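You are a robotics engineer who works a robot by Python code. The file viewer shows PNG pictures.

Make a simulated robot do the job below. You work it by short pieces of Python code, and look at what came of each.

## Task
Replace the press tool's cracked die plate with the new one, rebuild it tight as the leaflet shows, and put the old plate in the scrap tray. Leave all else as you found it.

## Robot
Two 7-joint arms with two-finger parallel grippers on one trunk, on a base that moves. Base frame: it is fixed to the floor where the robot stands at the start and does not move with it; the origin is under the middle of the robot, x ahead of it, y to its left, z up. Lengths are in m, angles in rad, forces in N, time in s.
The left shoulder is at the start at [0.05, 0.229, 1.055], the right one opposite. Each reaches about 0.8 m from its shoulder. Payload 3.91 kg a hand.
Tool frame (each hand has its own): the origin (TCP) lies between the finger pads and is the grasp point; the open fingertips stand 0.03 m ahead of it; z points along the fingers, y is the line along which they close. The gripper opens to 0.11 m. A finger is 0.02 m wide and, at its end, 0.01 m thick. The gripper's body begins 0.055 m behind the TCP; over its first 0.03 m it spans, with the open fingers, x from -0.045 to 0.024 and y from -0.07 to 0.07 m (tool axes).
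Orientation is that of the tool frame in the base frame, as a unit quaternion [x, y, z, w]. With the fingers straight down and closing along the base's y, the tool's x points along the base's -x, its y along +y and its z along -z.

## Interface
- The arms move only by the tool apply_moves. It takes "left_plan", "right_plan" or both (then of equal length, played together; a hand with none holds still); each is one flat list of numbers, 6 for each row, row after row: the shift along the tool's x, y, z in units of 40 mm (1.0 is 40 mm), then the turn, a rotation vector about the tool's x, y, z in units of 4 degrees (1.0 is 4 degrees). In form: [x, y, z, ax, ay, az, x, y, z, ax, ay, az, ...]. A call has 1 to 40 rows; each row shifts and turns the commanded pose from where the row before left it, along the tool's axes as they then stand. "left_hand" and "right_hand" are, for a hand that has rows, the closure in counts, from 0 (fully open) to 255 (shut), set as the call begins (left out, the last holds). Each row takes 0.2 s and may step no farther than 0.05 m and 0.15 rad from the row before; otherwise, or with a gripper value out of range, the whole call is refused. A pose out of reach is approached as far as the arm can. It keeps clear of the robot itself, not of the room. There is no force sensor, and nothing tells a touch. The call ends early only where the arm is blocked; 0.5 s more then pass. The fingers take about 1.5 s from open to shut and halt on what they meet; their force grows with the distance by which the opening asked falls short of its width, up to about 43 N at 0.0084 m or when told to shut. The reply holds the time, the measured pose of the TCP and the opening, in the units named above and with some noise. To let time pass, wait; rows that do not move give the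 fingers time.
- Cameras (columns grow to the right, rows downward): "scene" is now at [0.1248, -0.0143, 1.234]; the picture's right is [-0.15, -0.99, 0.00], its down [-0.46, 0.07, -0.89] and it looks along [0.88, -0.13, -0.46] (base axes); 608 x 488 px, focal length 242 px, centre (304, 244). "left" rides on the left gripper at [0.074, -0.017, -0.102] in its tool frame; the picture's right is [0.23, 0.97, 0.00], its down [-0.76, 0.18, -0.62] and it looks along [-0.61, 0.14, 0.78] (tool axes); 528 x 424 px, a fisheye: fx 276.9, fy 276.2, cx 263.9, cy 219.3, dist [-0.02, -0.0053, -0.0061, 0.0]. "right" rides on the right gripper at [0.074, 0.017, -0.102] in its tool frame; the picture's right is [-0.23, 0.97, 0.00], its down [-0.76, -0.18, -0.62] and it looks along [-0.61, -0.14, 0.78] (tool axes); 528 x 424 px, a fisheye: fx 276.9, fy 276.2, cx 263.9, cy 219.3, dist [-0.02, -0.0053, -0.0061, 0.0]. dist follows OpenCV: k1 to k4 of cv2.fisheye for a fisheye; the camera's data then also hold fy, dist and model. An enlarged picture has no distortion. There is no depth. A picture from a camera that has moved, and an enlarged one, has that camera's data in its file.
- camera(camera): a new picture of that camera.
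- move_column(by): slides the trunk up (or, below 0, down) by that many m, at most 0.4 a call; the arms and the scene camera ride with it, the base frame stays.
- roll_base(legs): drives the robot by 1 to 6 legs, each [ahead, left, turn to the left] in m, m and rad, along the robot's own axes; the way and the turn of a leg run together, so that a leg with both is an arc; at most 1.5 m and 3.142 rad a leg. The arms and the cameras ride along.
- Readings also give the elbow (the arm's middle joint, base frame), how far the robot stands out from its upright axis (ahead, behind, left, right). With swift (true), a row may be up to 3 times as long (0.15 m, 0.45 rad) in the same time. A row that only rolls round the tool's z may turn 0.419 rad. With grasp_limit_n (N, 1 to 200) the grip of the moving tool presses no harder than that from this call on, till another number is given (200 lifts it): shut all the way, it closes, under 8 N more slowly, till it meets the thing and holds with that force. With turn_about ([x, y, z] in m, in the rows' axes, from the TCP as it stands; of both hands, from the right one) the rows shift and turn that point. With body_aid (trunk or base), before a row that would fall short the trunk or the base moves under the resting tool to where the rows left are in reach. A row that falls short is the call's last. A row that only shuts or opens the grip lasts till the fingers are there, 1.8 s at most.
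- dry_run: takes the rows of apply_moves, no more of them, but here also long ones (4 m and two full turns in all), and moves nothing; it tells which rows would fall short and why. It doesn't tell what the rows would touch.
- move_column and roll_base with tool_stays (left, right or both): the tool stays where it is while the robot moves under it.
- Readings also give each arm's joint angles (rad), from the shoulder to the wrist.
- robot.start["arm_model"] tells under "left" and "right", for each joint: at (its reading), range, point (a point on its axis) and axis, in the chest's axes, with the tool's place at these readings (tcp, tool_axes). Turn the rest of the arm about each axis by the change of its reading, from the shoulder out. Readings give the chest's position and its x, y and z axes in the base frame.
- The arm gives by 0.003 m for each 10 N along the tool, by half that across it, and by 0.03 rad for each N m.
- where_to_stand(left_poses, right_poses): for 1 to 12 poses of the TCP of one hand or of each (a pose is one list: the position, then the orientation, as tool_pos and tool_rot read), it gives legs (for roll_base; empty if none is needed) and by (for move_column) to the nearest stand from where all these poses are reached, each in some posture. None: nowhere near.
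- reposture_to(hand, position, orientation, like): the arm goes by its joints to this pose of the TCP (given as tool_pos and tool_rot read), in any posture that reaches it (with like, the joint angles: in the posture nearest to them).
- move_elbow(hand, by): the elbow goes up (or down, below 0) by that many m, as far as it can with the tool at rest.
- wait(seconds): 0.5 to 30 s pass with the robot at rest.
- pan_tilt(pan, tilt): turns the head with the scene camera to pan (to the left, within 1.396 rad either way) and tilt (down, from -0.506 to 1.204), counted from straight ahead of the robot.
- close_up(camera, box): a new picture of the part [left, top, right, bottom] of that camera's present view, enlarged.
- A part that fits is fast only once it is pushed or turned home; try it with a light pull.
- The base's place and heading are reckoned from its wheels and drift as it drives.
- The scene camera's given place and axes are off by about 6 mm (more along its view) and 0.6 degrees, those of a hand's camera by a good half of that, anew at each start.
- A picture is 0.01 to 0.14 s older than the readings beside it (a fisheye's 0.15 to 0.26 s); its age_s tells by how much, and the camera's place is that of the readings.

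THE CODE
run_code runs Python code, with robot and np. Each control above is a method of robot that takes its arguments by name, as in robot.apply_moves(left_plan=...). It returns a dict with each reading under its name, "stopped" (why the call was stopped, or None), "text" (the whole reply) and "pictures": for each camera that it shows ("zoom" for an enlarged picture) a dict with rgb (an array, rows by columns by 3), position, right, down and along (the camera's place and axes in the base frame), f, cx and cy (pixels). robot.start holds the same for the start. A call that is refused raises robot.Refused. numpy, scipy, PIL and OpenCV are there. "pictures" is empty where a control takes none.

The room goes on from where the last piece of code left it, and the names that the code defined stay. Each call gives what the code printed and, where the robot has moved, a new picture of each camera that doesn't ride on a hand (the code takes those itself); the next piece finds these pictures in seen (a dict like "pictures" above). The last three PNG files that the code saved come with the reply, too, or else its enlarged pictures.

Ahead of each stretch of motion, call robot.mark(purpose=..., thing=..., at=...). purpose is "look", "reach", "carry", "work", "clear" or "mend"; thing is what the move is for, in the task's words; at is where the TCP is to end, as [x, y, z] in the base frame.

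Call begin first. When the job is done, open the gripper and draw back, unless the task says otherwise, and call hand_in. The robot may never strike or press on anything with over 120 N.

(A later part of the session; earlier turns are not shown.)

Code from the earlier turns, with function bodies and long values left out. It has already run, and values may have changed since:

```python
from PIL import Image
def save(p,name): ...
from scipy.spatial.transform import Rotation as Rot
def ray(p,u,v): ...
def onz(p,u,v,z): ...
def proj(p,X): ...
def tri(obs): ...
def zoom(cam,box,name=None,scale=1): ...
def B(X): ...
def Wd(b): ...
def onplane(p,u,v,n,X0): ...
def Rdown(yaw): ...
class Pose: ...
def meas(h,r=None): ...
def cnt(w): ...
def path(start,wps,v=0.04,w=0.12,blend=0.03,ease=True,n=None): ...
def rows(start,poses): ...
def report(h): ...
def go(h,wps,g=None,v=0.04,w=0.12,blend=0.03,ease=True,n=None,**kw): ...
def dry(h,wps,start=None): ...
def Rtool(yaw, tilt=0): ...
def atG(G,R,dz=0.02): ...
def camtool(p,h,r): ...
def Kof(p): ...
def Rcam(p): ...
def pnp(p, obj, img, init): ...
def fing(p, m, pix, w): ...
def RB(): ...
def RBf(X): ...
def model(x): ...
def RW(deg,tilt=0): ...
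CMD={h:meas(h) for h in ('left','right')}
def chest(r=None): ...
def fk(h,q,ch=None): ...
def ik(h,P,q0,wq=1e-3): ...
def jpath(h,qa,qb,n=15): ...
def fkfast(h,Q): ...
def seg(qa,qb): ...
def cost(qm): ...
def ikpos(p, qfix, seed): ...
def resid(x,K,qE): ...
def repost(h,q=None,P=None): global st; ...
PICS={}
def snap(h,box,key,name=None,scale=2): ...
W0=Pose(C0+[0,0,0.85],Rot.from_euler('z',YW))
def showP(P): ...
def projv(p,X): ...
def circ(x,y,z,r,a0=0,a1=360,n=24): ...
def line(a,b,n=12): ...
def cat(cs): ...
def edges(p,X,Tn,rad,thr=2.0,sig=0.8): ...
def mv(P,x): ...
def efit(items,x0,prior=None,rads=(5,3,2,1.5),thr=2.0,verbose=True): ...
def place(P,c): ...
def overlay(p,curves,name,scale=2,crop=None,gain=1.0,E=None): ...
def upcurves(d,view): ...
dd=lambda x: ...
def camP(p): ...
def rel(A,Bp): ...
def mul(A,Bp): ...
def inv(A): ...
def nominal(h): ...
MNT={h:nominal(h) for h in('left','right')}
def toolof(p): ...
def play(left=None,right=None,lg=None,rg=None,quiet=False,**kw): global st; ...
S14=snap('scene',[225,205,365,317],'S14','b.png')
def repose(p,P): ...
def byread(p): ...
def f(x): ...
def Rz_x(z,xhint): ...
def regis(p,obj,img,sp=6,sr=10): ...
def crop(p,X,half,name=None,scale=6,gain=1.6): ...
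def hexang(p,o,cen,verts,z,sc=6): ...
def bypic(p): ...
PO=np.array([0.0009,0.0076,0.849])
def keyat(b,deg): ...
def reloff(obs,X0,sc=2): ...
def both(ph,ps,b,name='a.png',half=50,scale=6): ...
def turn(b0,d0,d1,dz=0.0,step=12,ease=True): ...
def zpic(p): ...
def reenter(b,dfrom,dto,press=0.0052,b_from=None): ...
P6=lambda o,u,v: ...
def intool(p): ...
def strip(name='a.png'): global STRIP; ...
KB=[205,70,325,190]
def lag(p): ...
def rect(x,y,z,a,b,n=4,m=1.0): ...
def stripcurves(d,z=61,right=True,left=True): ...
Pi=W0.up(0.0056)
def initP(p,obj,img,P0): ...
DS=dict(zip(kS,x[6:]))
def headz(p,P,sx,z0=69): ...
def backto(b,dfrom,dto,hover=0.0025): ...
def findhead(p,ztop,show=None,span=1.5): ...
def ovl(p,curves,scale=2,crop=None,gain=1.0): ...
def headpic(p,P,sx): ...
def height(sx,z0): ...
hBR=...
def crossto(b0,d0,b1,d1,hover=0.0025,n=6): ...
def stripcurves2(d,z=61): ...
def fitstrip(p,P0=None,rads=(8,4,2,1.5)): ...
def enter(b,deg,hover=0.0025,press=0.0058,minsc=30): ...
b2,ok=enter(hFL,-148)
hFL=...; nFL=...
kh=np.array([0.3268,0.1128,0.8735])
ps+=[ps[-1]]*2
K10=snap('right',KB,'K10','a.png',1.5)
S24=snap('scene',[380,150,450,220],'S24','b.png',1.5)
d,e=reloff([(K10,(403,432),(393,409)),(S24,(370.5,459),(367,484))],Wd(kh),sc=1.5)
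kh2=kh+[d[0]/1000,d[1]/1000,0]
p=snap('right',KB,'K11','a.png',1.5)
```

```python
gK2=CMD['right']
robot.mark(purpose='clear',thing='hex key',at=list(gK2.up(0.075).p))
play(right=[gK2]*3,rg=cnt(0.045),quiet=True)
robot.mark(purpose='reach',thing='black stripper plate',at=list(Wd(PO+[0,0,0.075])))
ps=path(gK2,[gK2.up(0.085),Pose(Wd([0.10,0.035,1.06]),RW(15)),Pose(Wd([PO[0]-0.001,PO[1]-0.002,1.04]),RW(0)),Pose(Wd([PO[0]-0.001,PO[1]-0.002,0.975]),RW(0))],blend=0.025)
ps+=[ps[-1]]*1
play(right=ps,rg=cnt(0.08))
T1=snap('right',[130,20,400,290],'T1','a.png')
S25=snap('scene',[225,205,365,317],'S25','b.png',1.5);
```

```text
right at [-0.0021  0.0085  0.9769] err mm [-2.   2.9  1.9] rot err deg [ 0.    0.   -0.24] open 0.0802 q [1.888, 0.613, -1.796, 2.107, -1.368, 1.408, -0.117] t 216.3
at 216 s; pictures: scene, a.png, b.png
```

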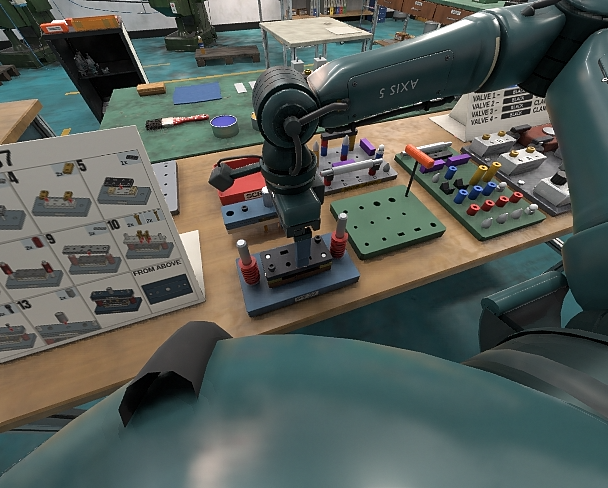

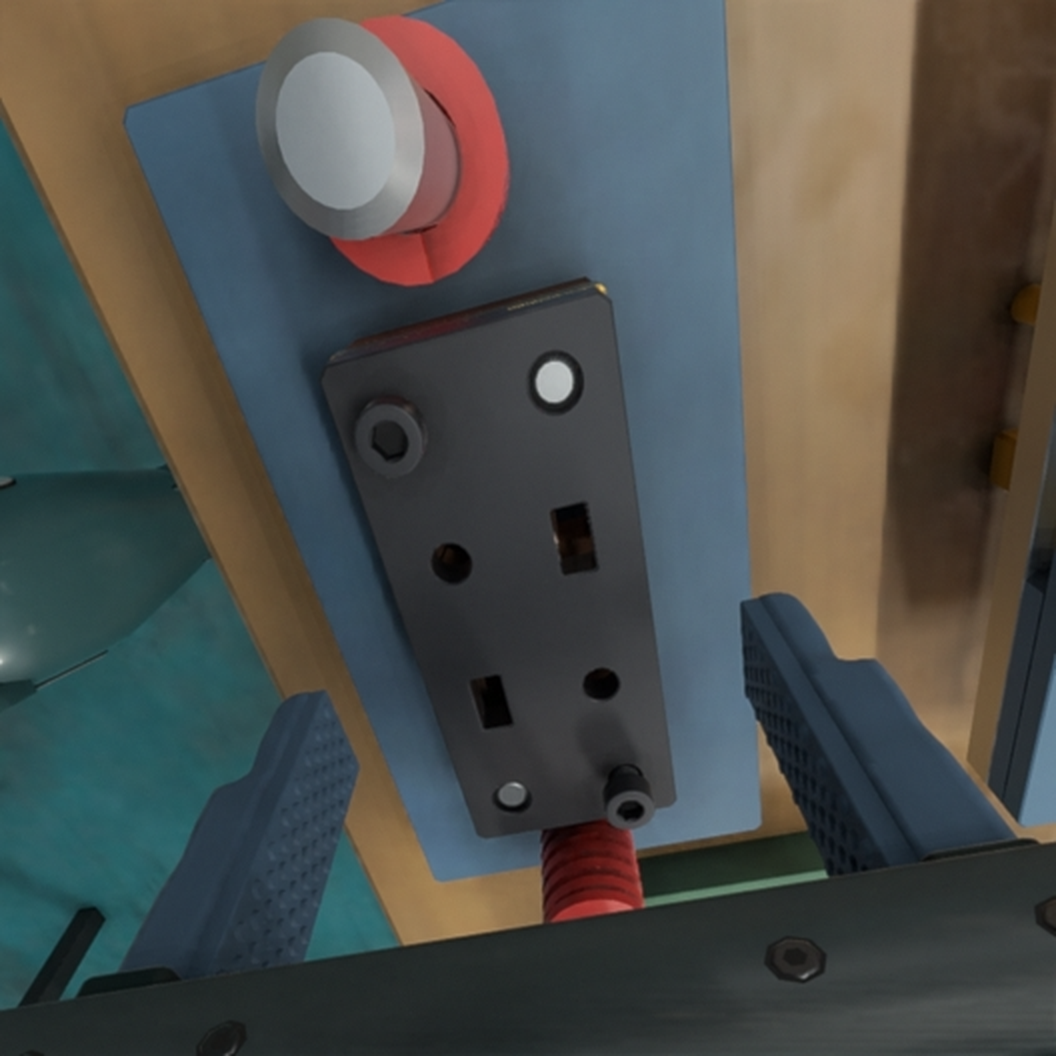

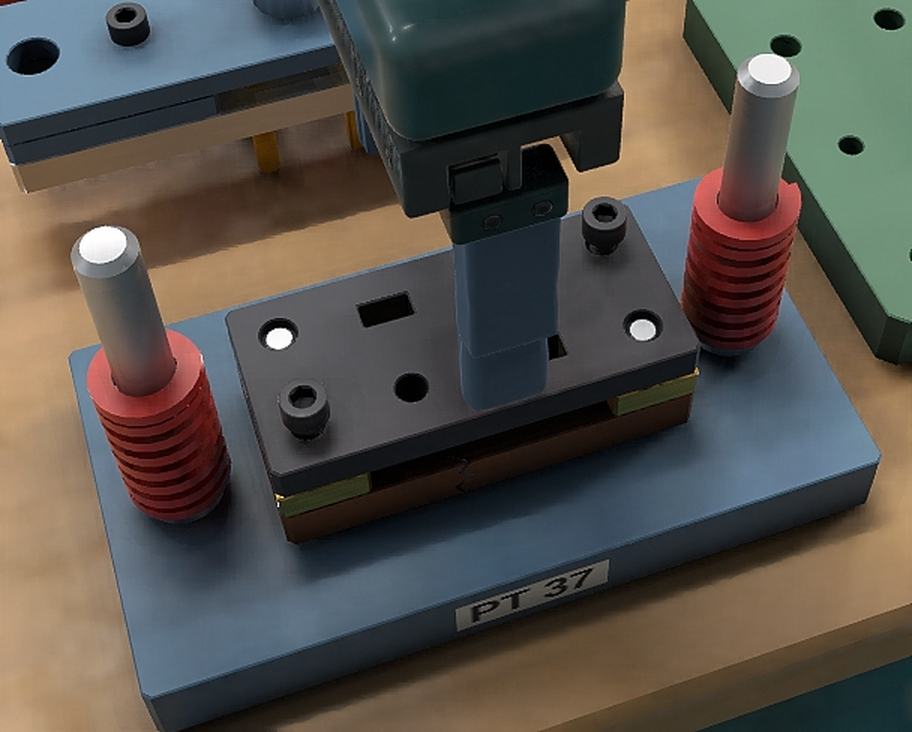

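```python
def toolP(P): # shows an object's pose in the tool frame
    return f"{np.round(P.p*1000,2)} rot {np.round(np.degrees((Rot.from_quat([0,1,0,0]).inv()*P.R).as_rotvec()),2)}"
T1t=intool(T1)
oT=[((-48,16),(556,381)),((48,-16),(512,796)),((18.7,13.6),(601.5,684)),((-18.7,-13.6),(452,563)),((-17.7,13.6),(574.5,538)),((17.7,-13.6),(492,701))]
P0=rel(CMD['right'],Pose(Wd(PO),W0.R))
PT,e=pnp(T1t,[np.r_[o[0],61]/1000 for o in oT],[np.array(o[1])/2 for o in oT],P0);print(toolP(PT),e)
DM=dict(DS);DM.update(Lb=108.5,Wb=60.7,hb=24,xp=84.3,zp=135,rp=5.4,zd=58.5,rdw=3.4,xd=48,yd=16)
kM=[k for k in DM if k!='xd'];m0=np.array([DM[k] for k in kM],float)
def fullcurves(d,view):
    d=dict(d,xd=48);z=61
    c=[line((-58,-d['W'],z),(58,-d['W'],z),24),line((-58,d['W'],z),(36,d['W'],z),20),circ(-48,d['yd'],z,d['rd'],n=16),circ(48,-d['yd'],z,d['rd'],n=16),
       circ(-d['xr'],-d['yr'],z,d['rr'],n=16),rect(-d['xq'],d['yq'],z,d['a'],d['b']),circ(d['xr'],d['yr'],z,d['rr'],n=16),rect(d['xq'],-d['yq'],z,d['a'],d['b']),
       line((d['L'],-25,z),(d['L'],5,z),8),line((-d['L'],-25,z),(-d['L'],25,z),10),circ(-d['xp'],0,d['zp'],d['rp']),
       circ(-48,d['yd'],d['zd'],d['rdw'],n=16),circ(48,-d['yd'],d['zd'],d['rdw'],n=12),line((-104,-d['Wb'],d['hb']),(104,-d['Wb'],d['hb']),24),line((-d['Lb'],-56,d['hb']),(-d['Lb'],-30,d['hb']),8),line((d['Lb'],-56,d['hb']),(d['Lb'],-25,d['hb']),8)]
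    if view=='hand': c+=[line((-95,d['Wb'],d['hb']),(0,d['Wb'],d['hb']),16),line((d['Lb'],30,d['hb']),(d['Lb'],56,d['hb']),6)]
    else: c+=[circ(d['xp'],0,d['zp'],d['rp']),line((66,d['Wb'],d['hb']),(88,d['Wb'],d['hb']),5),line((-d['Lb'],-20,d['hb']),(-d['Lb'],56,d['hb']),10)]
    return cat(c)
oS=[((-48,16,61),(370,441)),((48,-16,61),(857,429)),((18.7,13.6,61),(676.5,361.5)),((-18.7,-13.6,61),(548,512)),((-84.3,0,135),(136,319)),((84.3,0,135),(1027,86))]
P14=initP(S14,[np.array(o[0])/1000 for o in oS],[o[1] for o in oS],Pi)
dm=lambda x:dict(zip(kM,x[12:]))
sg=np.array([0.2 if k=='hb' else 1. for k in kM])
x=efit([(T1t,lambda x:place(mv(PT,x),fullcurves(dm(x),'hand'))),(S14,lambda x:place(mv(P14,x[6:]),fullcurves(dm(x),'scene')))],np.r_[np.zeros(12),m0],prior=lambda x:(x[12:]-m0)/sg,rads=(5,3,2,1.5))
PT1=mv(PT,x);P14=mv(P14,x[6:]);DM=dm(x);print(toolP(PT1),showP(P14),{k:round(float(v),2) for k,v in DM.items()})
Image.fromarray(ovl(T1t,[place(PT1,fullcurves(DM,'hand'))],2,gain=1.4)).save('a.png')
print('tool in press',inv(PT1).p*1000)
```

```text
[ -0.87  -0.62 124.38] rot [ 0.49  0.61 -0.03] 0.2892925819504747
edges 485 of 545 median px 0.2
[ -1.17  -0.18 123.66] rot [ 1.03  0.33 -0.43] [ -0.78  -2.19 858.54] zyx [-0.12 -0.32  0.4 ] {'L': 61.0, 'W': 28.09, 'rd': 3.49, 'rr': 4.49, 'a': 7.34, 'b': 3.96, 'xr': 18.48, 'yr': 13.62, 'xq': 17.73, 'yq': 13.64, 'Lb': 107.86, 'Wb': 59.28, 'hb': 24.59, 'xp': 84.09, 'zp': 135.09, 'rp': 5.37, 'zd': 59.43, 'rdw': 3.58, 'yd': 15.42}
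tool in press [ -1.8983   2.3879 123.6245]
at 216 s; pictures: a.png
```

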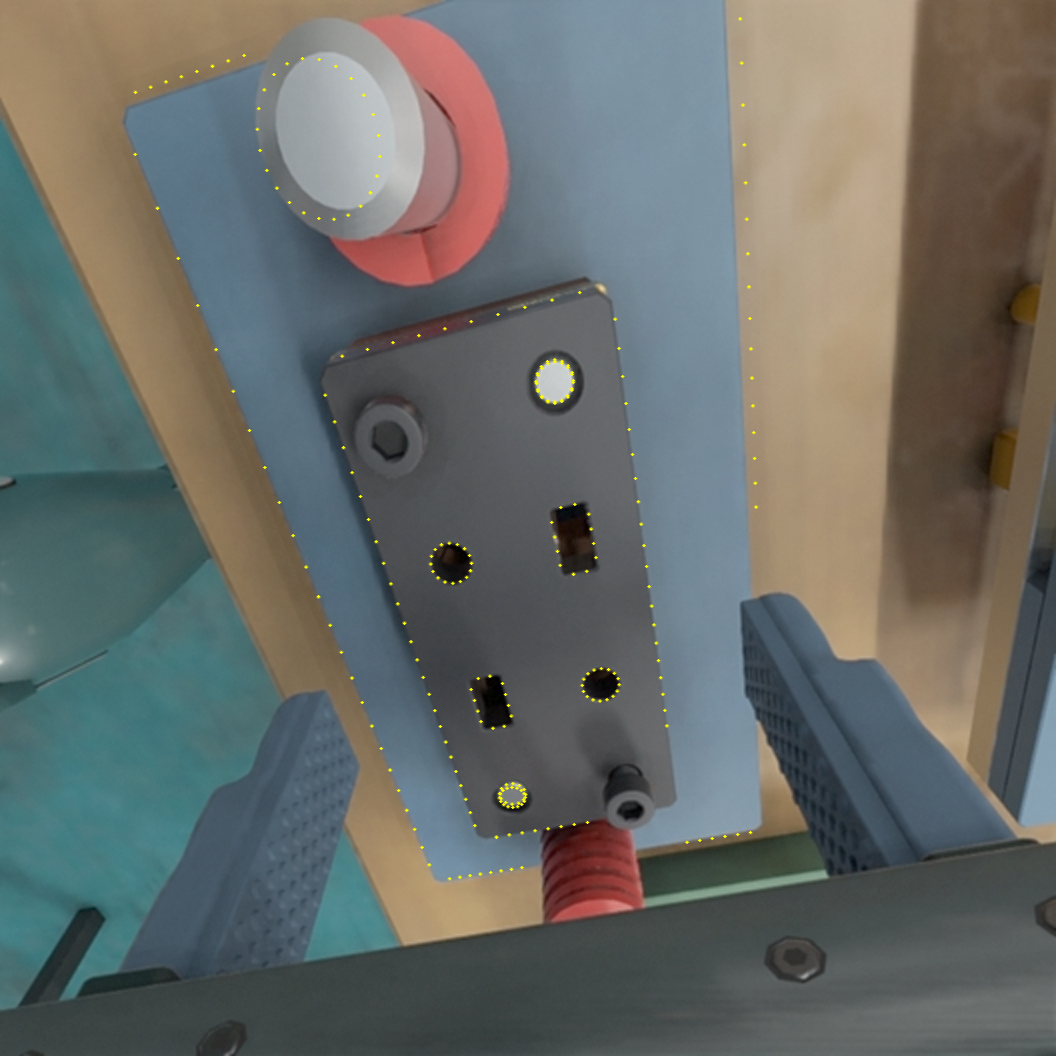

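```python
DM=dict(L=61.,W=28.3,rd=5.2,rr=4.5,a=7.35,b=4.2,xr=18.5,yr=13.6,xq=17.7,yq=13.6,Lb=108.,Wb=59.5,hb=24.,xp=84.2,zp=135.,rp=5.4,zd=59.4,rdw=3.55,yd=15.5)
objs=[np.r_[np.array(o[0])*[1,15.5/16 if abs(o[0][0])==48 else 1],61] for o in oT]+[(-84.2,0,135),(-106,-59.5,24),(106,-59.5,24),(106,59.5,24)]
imgs=[o[1] for o in oT]+[(335,130),(124,122),(434,877),(760,822)]
PT,e=pnp(T1t,[np.array(o)/1000 for o in objs],[np.array(i)/2 for i in imgs],PT);print(toolP(PT),e)
print([np.round(2*proj(T1t,PT.p+PT.R.apply(np.array(o)/1000))-i,1) for o,i in zip(objs,imgs)])
oS=[((-48,15.5,61),(370,441)),((48,-15.5,61),(857,429)),((18.5,13.6,61),(676.5,361.5)),((-18.5,-13.6,61),(548,512)),((-84.2,0,135),(136,319)),((84.2,0,135),(1027,86)),((-106,-59.5,24),(200,925)),((106,-59.5,24),(1171,609)),((-106,59.5,24),(96,464))]
P14,e=pnp(S14,[np.array(o[0])/1000 for o in oS],[np.array(o[1])/2 for o in oS],P14);print(showP(P14),e)
print([np.round(2*proj(S14,P14.p+P14.R.apply(np.array(o[0])/1000))-o[1],1) for o in oS])
kM=list(DM);m0=np.array([DM[k] for k in kM]);sg=np.array([0.05 if k in('rd','rdw') else 0.5 if k=='hb' else 1. for k in kM])
x=efit([(T1t,lambda x:place(mv(PT,x),fullcurves(dm(x),'hand'))),(S14,lambda x:place(mv(P14,x[6:]),fullcurves(dm(x),'scene')))],np.r_[np.zeros(12),m0],prior=lambda x:(x[12:]-m0)/sg,rads=(2.5,2,1.5))
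PT1=mv(PT,x);P14=mv(P14,x[6:]);DM=dm(x);print(toolP(PT1),showP(P14),{k:round(float(v),2) for k,v in DM.items()})
Image.fromarray(ovl(T1t,[place(PT1,fullcurves(DM,'hand'))],2,gain=1.4)).save('a.png')
print('tool in press',inv(PT1).p*1000)
```

```text
[ -2.4   -1.21 125.9 ] rot [ 0.11 -0.46 -0.44] 0.6730658529495281
[array([-1. ,  0.9]), array([ 0.3, -0.2]), array([-1.4, -1.2]), array([-0. , -2.5]), array([-1. , -0.1]), array([ 0. , -0.6]), array([0.8, 0.8]), array([-0.4, -0.8]), array([-1. ,  1.6]), array([3.7, 2. ])]
[ -0.5   -1.51 857.  ] zyx [ 0.09 -0.23 -0.05] 0.9682301126282764
[array([1.3, 0.9]), array([-1.6, -0.2]), array([-0.8,  1.5]), array([ 0.4, -0.3]), array([ 1.5, -0.3]), array([-2.6, -2.3]), array([0.8, 3.6]), array([0.7, 2. ]), array([ 0.2, -5.1])]
edges 537 of 545 median px 0.15
[ -2.33  -1.45 124.72] rot [-0.08 -0.27 -0.26] [ -0.98  -3.59 859.35] zyx [-0.   -0.15 -0.45] {'L': 60.4, 'W': 28.31, 'rd': 5.36, 'rr': 4.51, 'a': 7.37, 'b': 3.98, 'xr': 18.6, 'yr': 13.71, 'xq': 17.62, 'yq': 13.76, 'Lb': 107.71, 'Wb': 58.66, 'hb': 23.81, 'xp': 84.35, 'zp': 133.62, 'rp': 5.38, 'zd': 59.19, 'rdw': 3.59, 'yd': 15.68}
tool in press [ -1.7571   1.2573 124.7314]
at 216 s; pictures: a.png
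```

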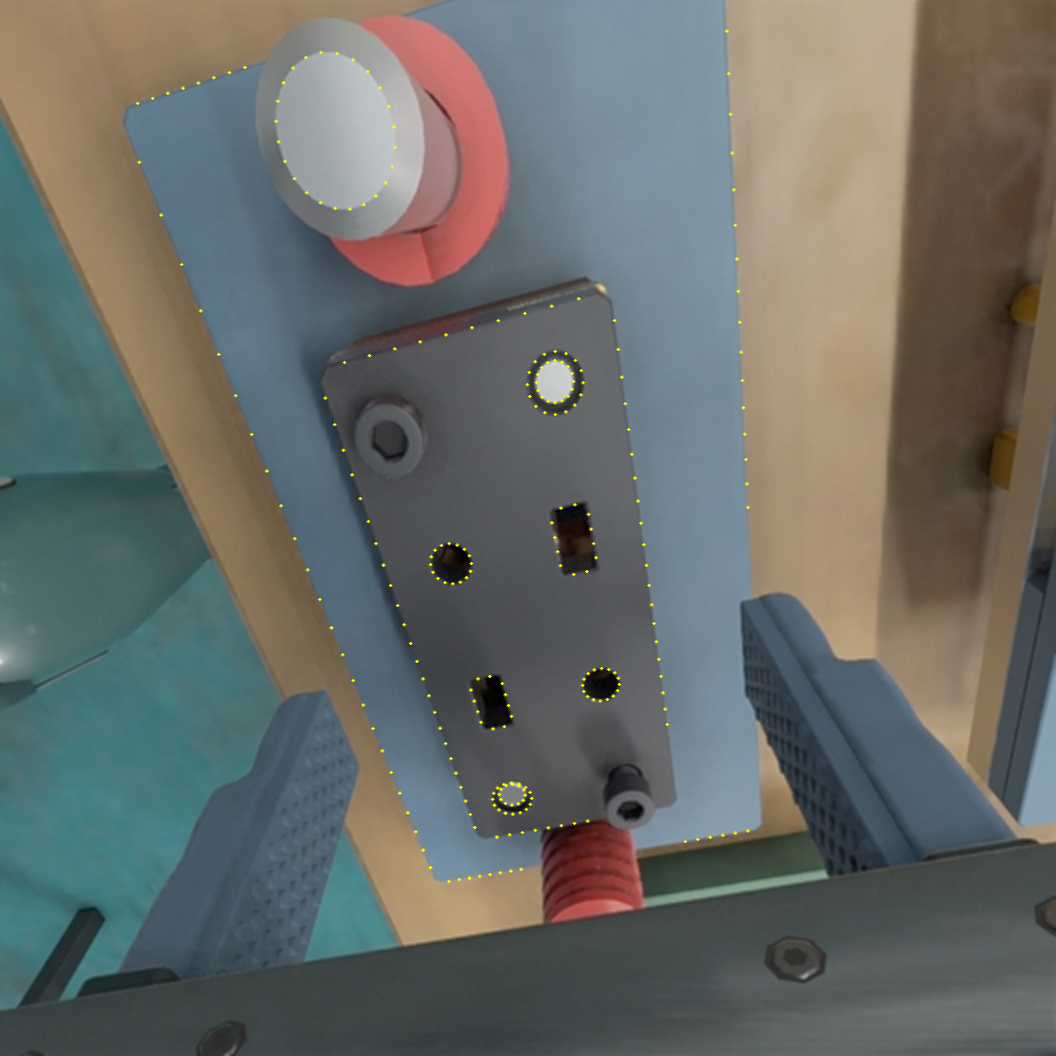

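```python
ZB,ZD,ZSP,ZST,ZDW,ZP=24.5,40.5,50.5,62.5,60.6,136.7
def c_holes(z,rd=5.5,which='all',scr=False):
    c=[]
    if which in('all','L'): c+=[circ(-49,16,z,rd,n=16),circ(-19,-14,z,4.6,n=16),rect(-18,14,z,7.5,4.1)]+([circ(-49,-16,z,4.6,n=16)] if scr else [])
    if which in('all','R'): c+=[circ(49,-16,z,rd,n=16),circ(19,14,z,4.6,n=16),rect(18,-14,z,7.5,4.1)]+([circ(49,16,z,4.6,n=16)] if scr else [])
    return c
def c_outline(z,L=61.7,W=28.9): return [line((-58,-W,z),(58,-W,z),24),line((-58,W,z),(36,W,z),20),line((-L,-25,z),(-L,25,z),10),line((L,-25,z),(L,5,z),6)]
def c_base_hand(): return [line((-106,-59.9,ZB),(106,-59.9,ZB),24),line((-110,-56,ZB),(-110,-30,ZB),8),line((110,-56,ZB),(110,-25,ZB),8),line((-95,59.9,ZB),(0,59.9,ZB),16),line((110,30,ZB),(110,56,ZB),6),circ(-86.1,0,ZP,5.5)]
def fitpose(p,P0,curves,rads=(4,2.5,1.5),prior=None,thr=2.0,verbose=True):
    c=cat(curves) if isinstance(curves,list) else curves
    x=efit([(p,lambda x:place(mv(P0,x),c))],np.zeros(6),rads=rads,prior=prior,thr=thr,verbose=verbose);return mv(P0,x)
def rescale(P,cam,k=1.0215,zref=61,znew=62.5):
    X=P.p+P.R.apply([0,0,zref/1000]);X=cam+(X-cam)*k;return Pose(X-P.R.apply([0,0,znew/1000]),P.R)
PT1=fitpose(T1t,rescale(PT1,MNT['right'].p),c_holes(ZST)+c_outline(ZST)+c_base_hand(),rads=(2.5,1.5));print(toolP(PT1))
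PW=mul(CMD['right'],PT1);print('press by aim',showP(PW))
def aim(h,Pt,b,ptool,R):
    """command that brings the tool point ptool to the object's point b (mm), object pose Pt seen in the tool frame now"""
    X=mul(CMD[h],Pt);X=X.p+X.R.apply(np.array(b)/1000);return Pose(X-R.apply(ptool),R)
gS=aim('right',PT1,[0,0,46],[0,0,0.03],RW(0.1));print(B(gS.p))
play(right=path(CMD['right'],[gS],v=0.022)+[gS])
T2=snap('right',[110,0,420,290],'T2','a.png',1.5)
S26=snap('scene',[225,205,365,317],'S26','b.png',1.5);
```

```text
edges 232 of 234 median px 0.2
[ -3.96  -1.78 129.72] rot [-0.08 -0.28 -0.27]
press by aim [  3.86   3.82 845.28] zyx [-0.27 -0.28 -0.08]
[0.0036 0.0039 0.9213]
right at [0.0008 0.005  0.9234] err mm [-2.9  1.1  2.1] rot err deg [-0.11  0.04 -0.14] open 0.0802 q [1.792, 0.607, -1.887, 2.124, -1.513, 1.318, -0.086] t 217.7
at 218 s; pictures: scene, a.png, b.png
```

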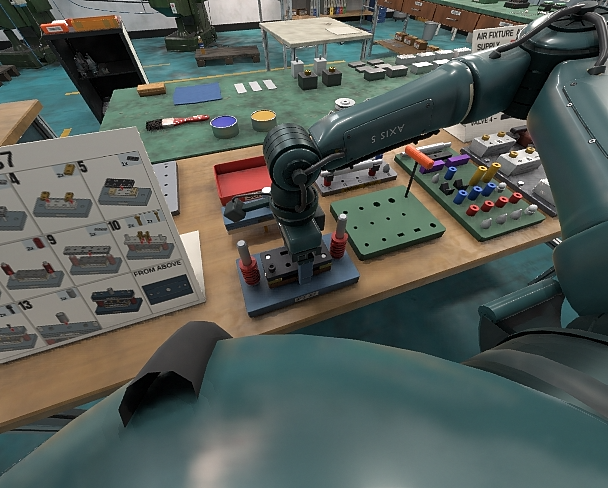

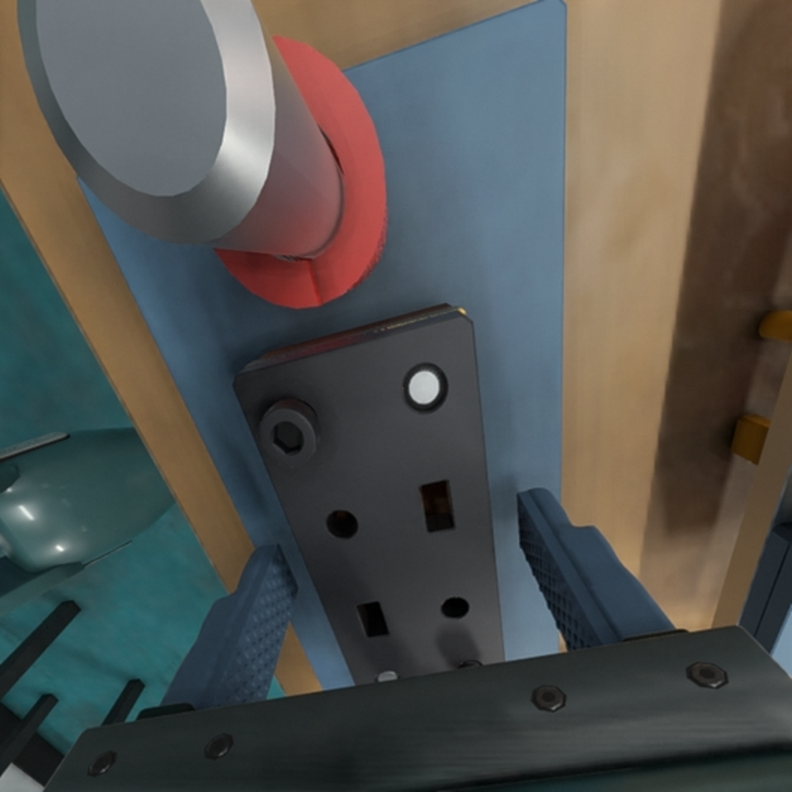

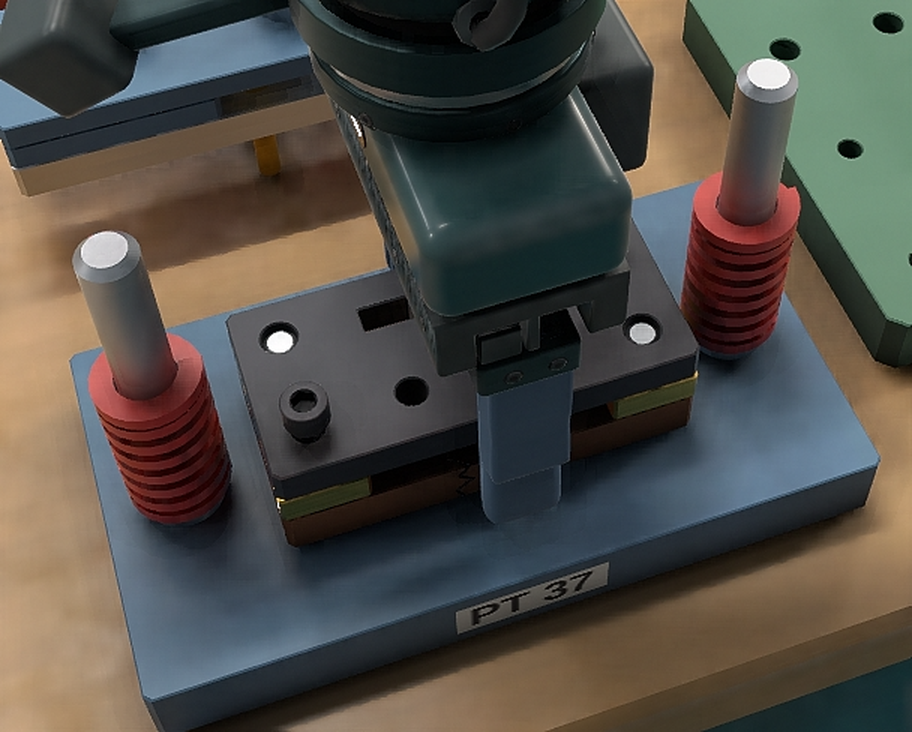

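```python
def guess(h,PWorld): return rel(CMD[h],PWorld)
cS=c_holes(ZST,which='L')+[circ(19,14,ZST,4.6,n=16),rect(18,-14,ZST,7.5,4.1),line((-58,-28.9,ZST),(-15,-28.9,ZST),14),line((-58,28.9,ZST),(15,28.9,ZST),20),line((-61.7,-25,ZST),(-61.7,25,ZST),10)]
cBs=[line((-106,59.9,ZB),(-30,59.9,ZB),16),line((-110,20,ZB),(-110,56,ZB),10),line((-100,-59.9,ZB),(-40,-59.9,ZB),12)]
PT2=fitpose(intool(T2),guess('right',PW),cS+cBs,rads=(6,3,2,1.5));print(toolP(PT2),'tip in press',(inv(PT2).p+inv(PT2).R.apply([0,0,0.03]))*1000)
gS=aim('right',PT2,[0,0,46],[0,0,0.03],RW(0.1));print(B(gS.p))
assert np.linalg.norm(gS.p-CMD['right'].p)<0.004
play(right=[gS]*3,rg=255)
T3=snap('right',[110,0,420,290],'T3')
robot.mark(purpose='carry',thing='black stripper plate with its screws',at=list(Wd([0.222,0.02,0.905])))
play(right=[gS.up(z) for z in (0.002,0.005,0.008,0.011,0.014,0.014,0.014)])
T4=snap('right',[110,0,420,290],'T4','a.png',1.5)
S27=snap('scene',[225,205,365,317],'S27','b.png',2);
```

```text
edges 153 of 154 median px 0.16
[-0.22  0.45 76.54] rot [-0.31 -0.34 -0.34] tip in press [ 0.0603 -0.7008 46.5398]
[0.0036 0.0046 0.9207]
right at [0.0021 0.006  0.9227] err mm [-1.5  1.4  2. ] rot err deg [-0.04 -0.11 -0.14] open 0.058 q [1.792, 0.609, -1.887, 2.121, -1.513, 1.319, -0.091] t 218.9
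right at [0.0022 0.0075 0.9359] err mm [-1.4  2.9  1.2] rot err deg [-0.04 -0.11 -0.14] open 0.058 q [1.813, 0.618, -1.864, 2.124, -1.48, 1.342, -0.099] t 220.4
at 220 s; pictures: scene, a.png, b.png
```

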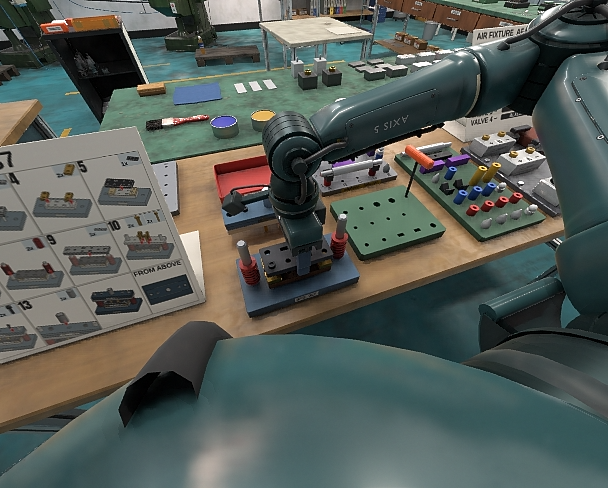

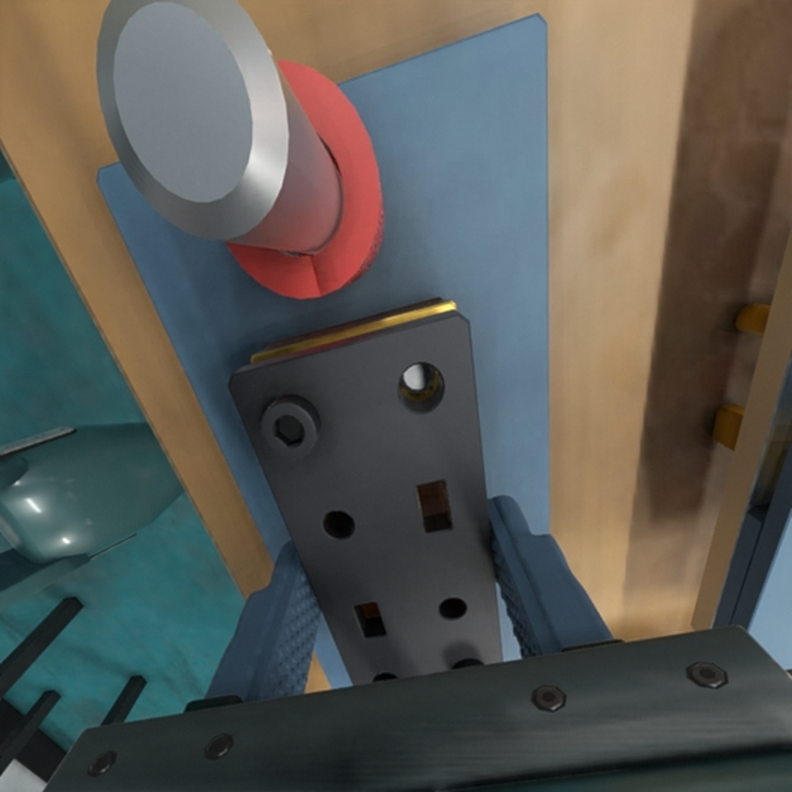

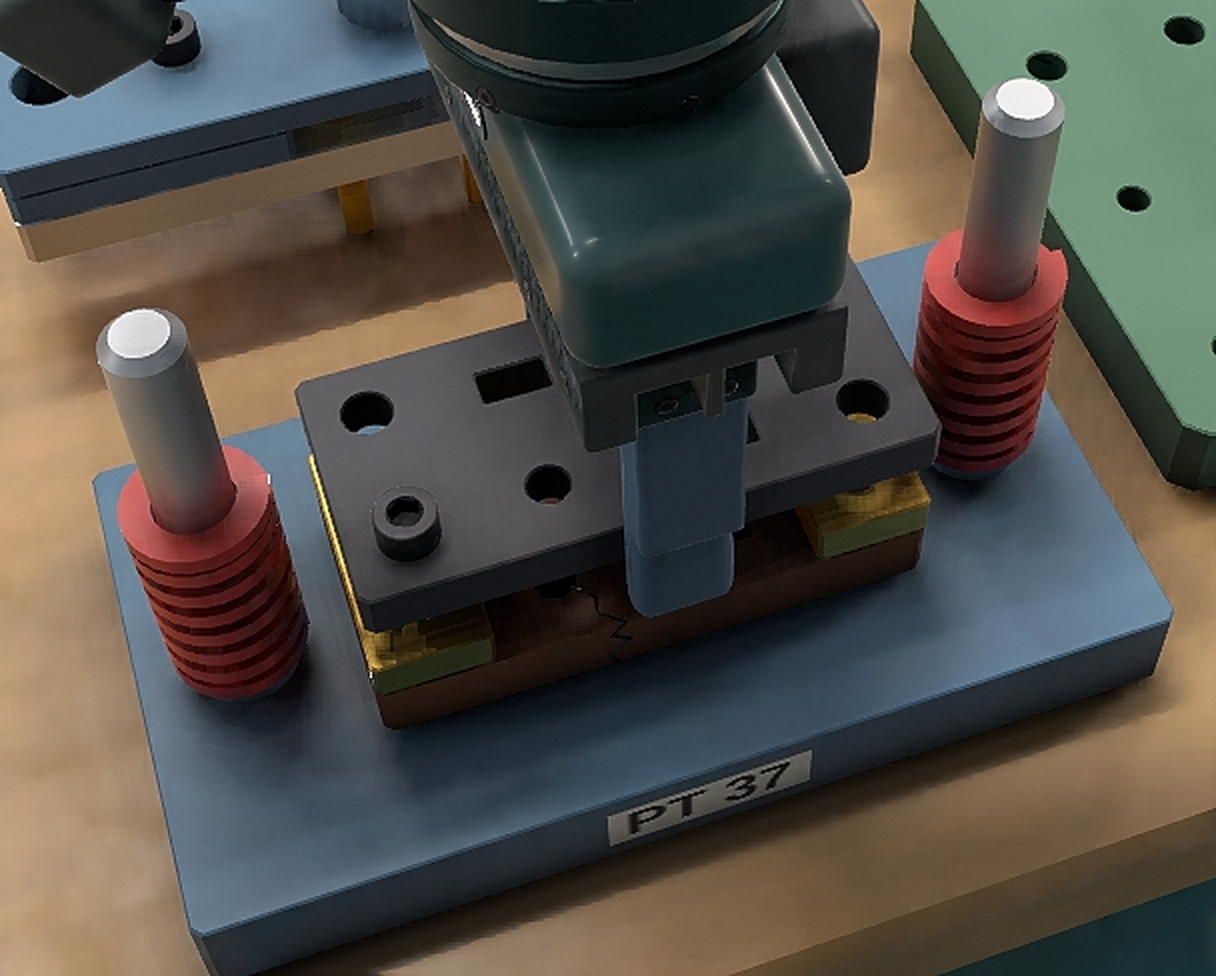

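```python
play(right=[gS.up(z) for z in (0.02,0.028,0.036,0.044,0.05,0.052,0.052)])
T5=snap('right',[130,20,400,290],'T5','a.png',1.5)
S28=snap('scene',[225,205,365,317],'S28','b.png',2);
```

```text
right at [0.0036 0.0077 0.9739] err mm [0.  3.2 1.2] rot err deg [ 0.11 -0.04 -0.14] open 0.058 q [1.897, 0.628, -1.815, 2.117, -1.368, 1.398, -0.126] t 221.9
at 222 s; pictures: scene, a.png, b.png
```

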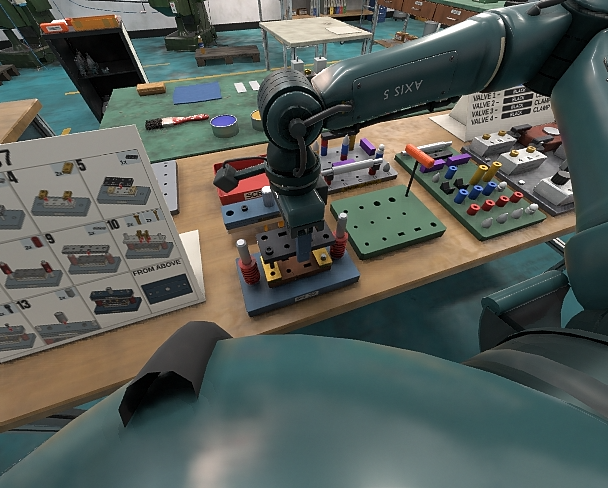

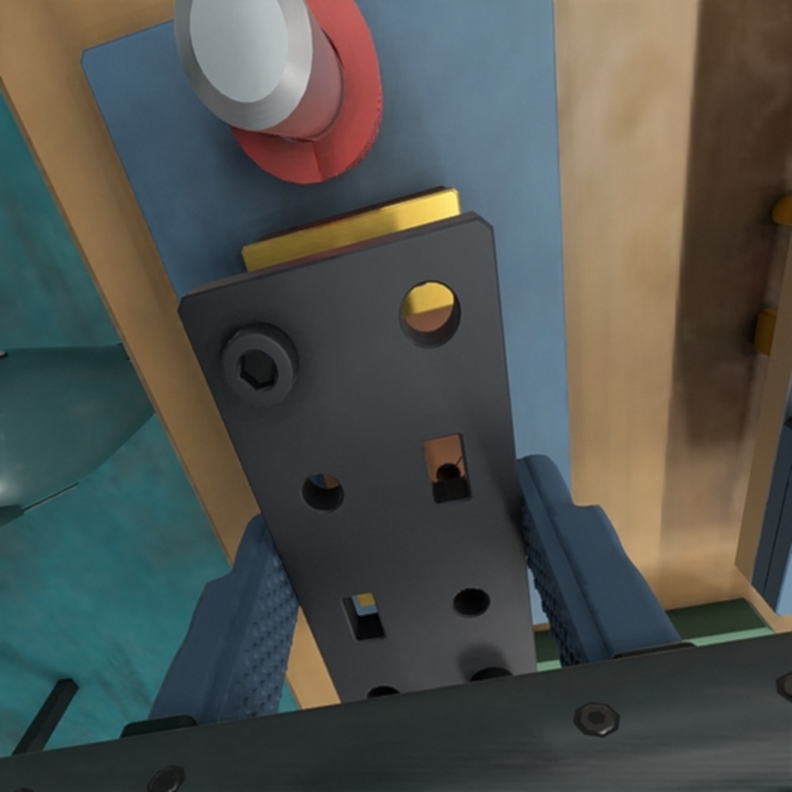

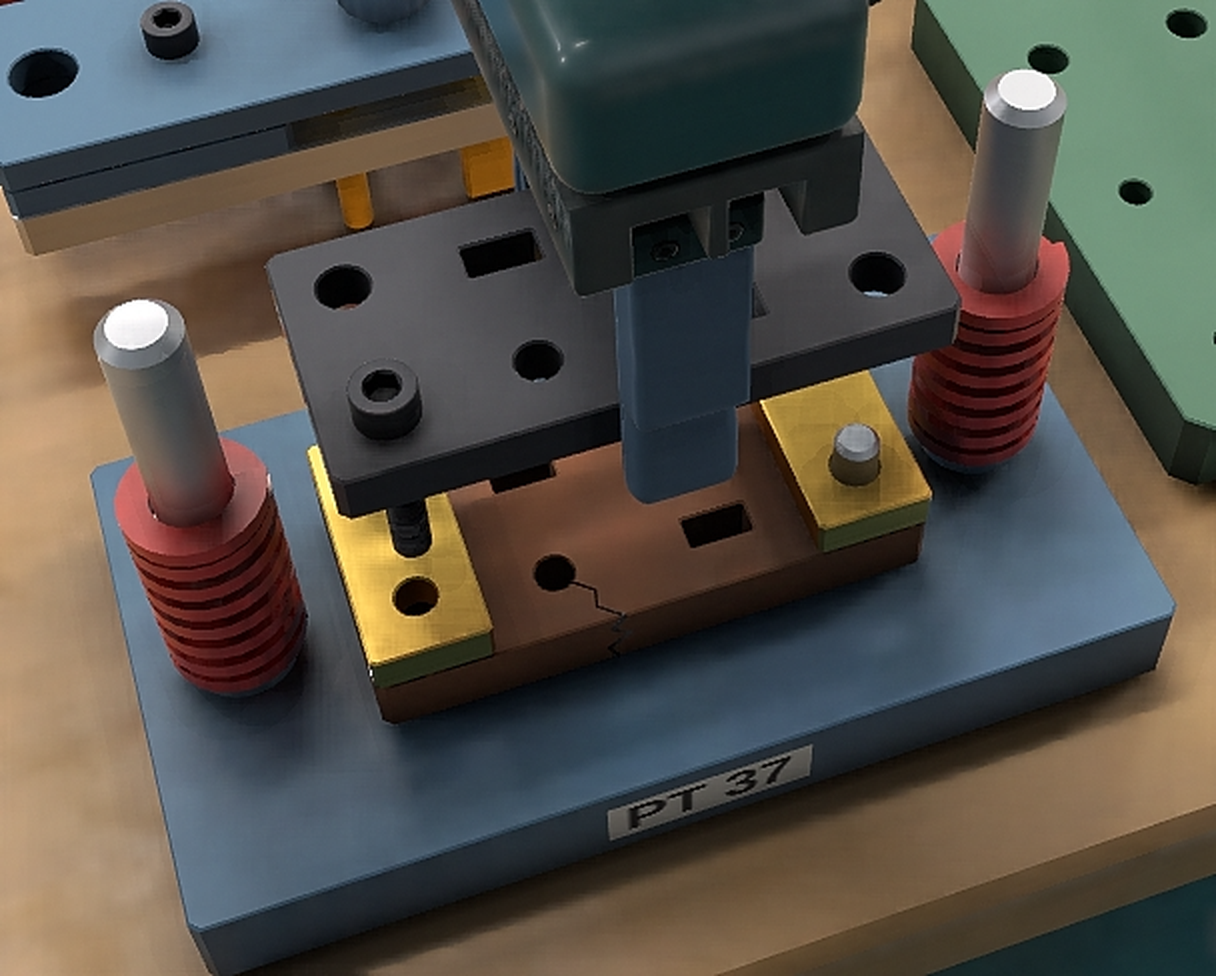

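```python
pS=Pose(Wd([0.224,0.020,0.9015]),RW(0))
ps=path(CMD['right'],[gS.up(0.138),Pose(Wd([0.224,0.020,gS.p[2]+0.138]),RW(0)),pS.up(0.033)],v=0.035,blend=0.02)
ps+=path(ps[-1],[pS.up(0.006)],v=0.006,ease=False)
play(right=ps+[ps[-1]])
T6=snap('right',[130,20,400,290],'T6','a.png',1.5)
S29=snap('scene',[335,180,445,268],'S29','b.png',2);
```

```text
right at [0.2246 0.023  0.9096] err mm [0.6 3.  2.1] rot err deg [-0.04 -0.11 -0.24] open 0.058 q [1.765, 1.302, -1.915, 2.103, -1.609, 1.41, -0.77] t 226.0
at 226 s; pictures: scene, a.png, b.png
```

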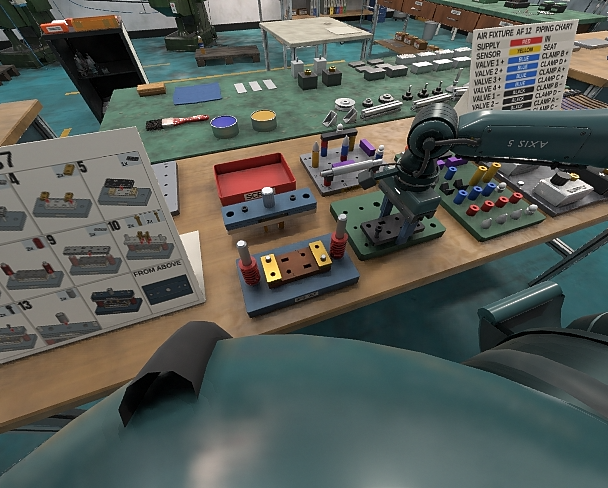

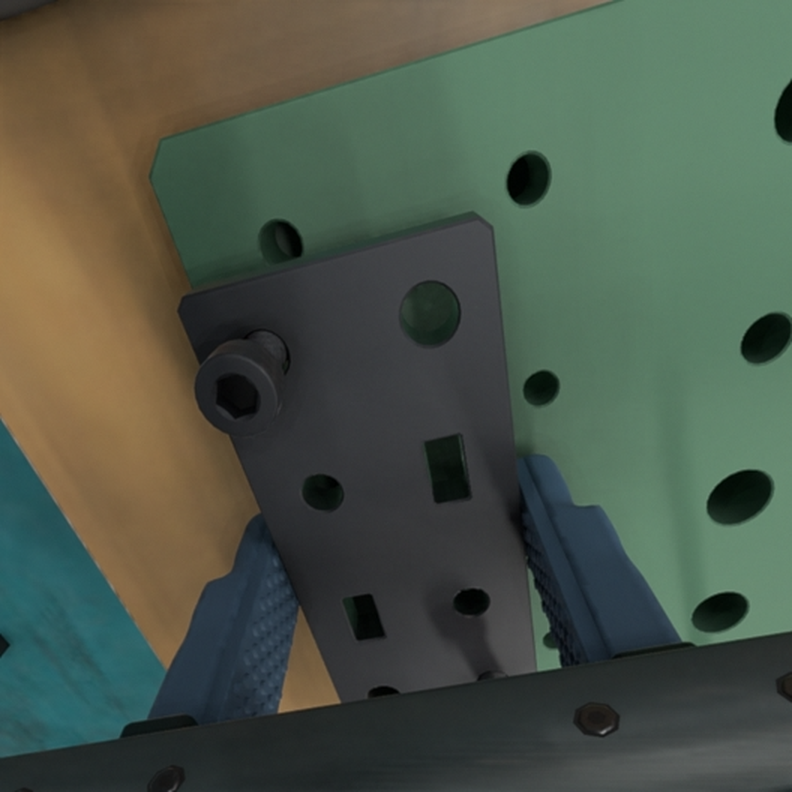

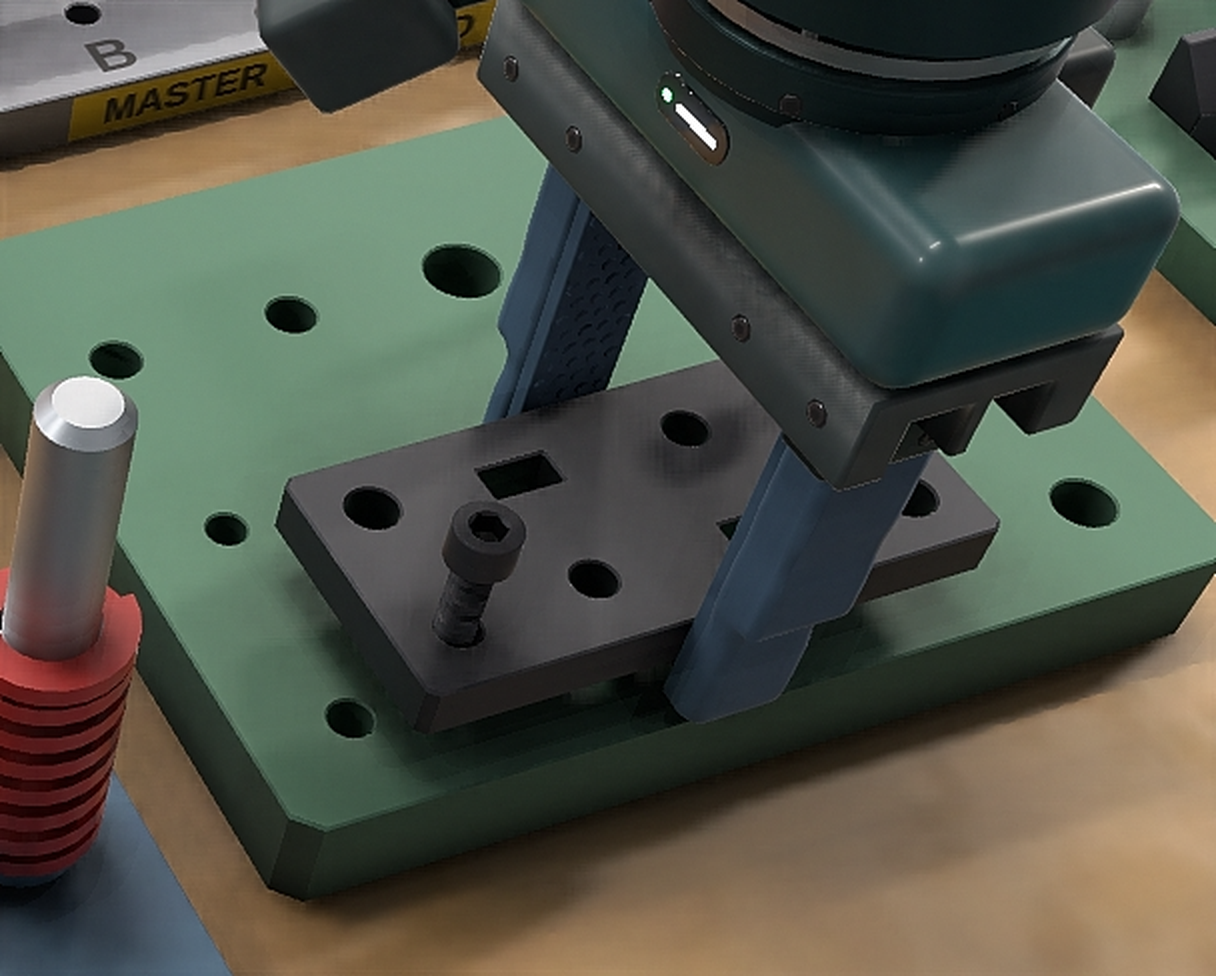

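```python
play(right=[pS.up(z) for z in (0.003,0.0,-0.002,-0.002)])
p=snap('right',[130,20,400,290],'T7');print('lag',lag(p))
S29=snap('scene',[335,180,445,268],'S29','b.png',2);
```

```text
right at [0.2247 0.0238 0.9048] err mm [0.7 3.8 5.3] rot err deg [-0.04 -0.11 -0.24] open 0.058 q [1.751, 1.299, -1.918, 2.098, -1.618, 1.398, -0.77] t 226.9
lag 5.906263896835462
at 227 s; pictures: scene, b.png
```

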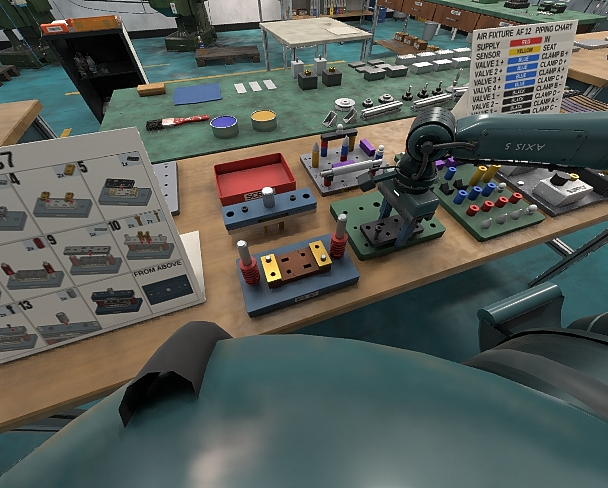

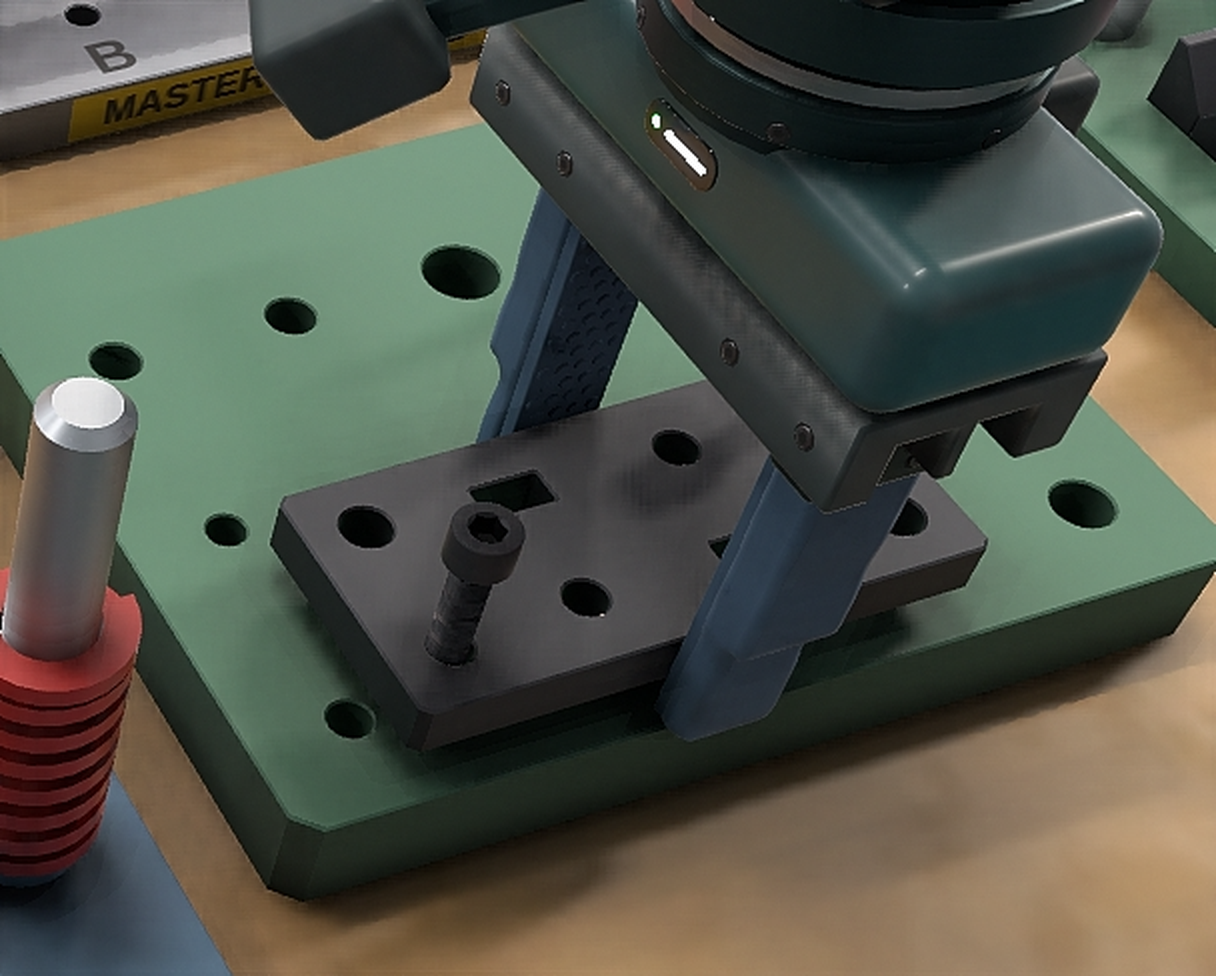

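```python
pS=pS.up(0.0013)
play(right=[pS]*4,rg=255,grasp_limit_n=2)
robot.mark(purpose='clear',thing='black stripper plate',at=list(pS.up(0.15).p))
play(right=[pS,pS.up(0.001),pS.up(0.002)],rg=cnt(0.078),grasp_limit_n=200)
T8=snap('right',[130,20,400,290],'T8','a.png',1.5)
S30=snap('scene',[335,180,445,268],'S30','b.png',1.5);
```

```text
right at [0.2239 0.0234 0.9043] err mm [-0.1  3.4  1.5] rot err deg [ 0.11 -0.04 -0.24] open 0.0577 q [1.751, 1.299, -1.915, 2.1, -1.616, 1.401, -0.77] t 227.9
right at [0.2233 0.0229 0.908 ] err mm [-0.7  2.9  3.2] rot err deg [-0.04 -0.11 -0.24] open 0.078 q [1.752, 1.297, -1.909, 2.098, -1.611, 1.407, -0.768] t 229.2
at 229 s; pictures: scene, a.png, b.png
```

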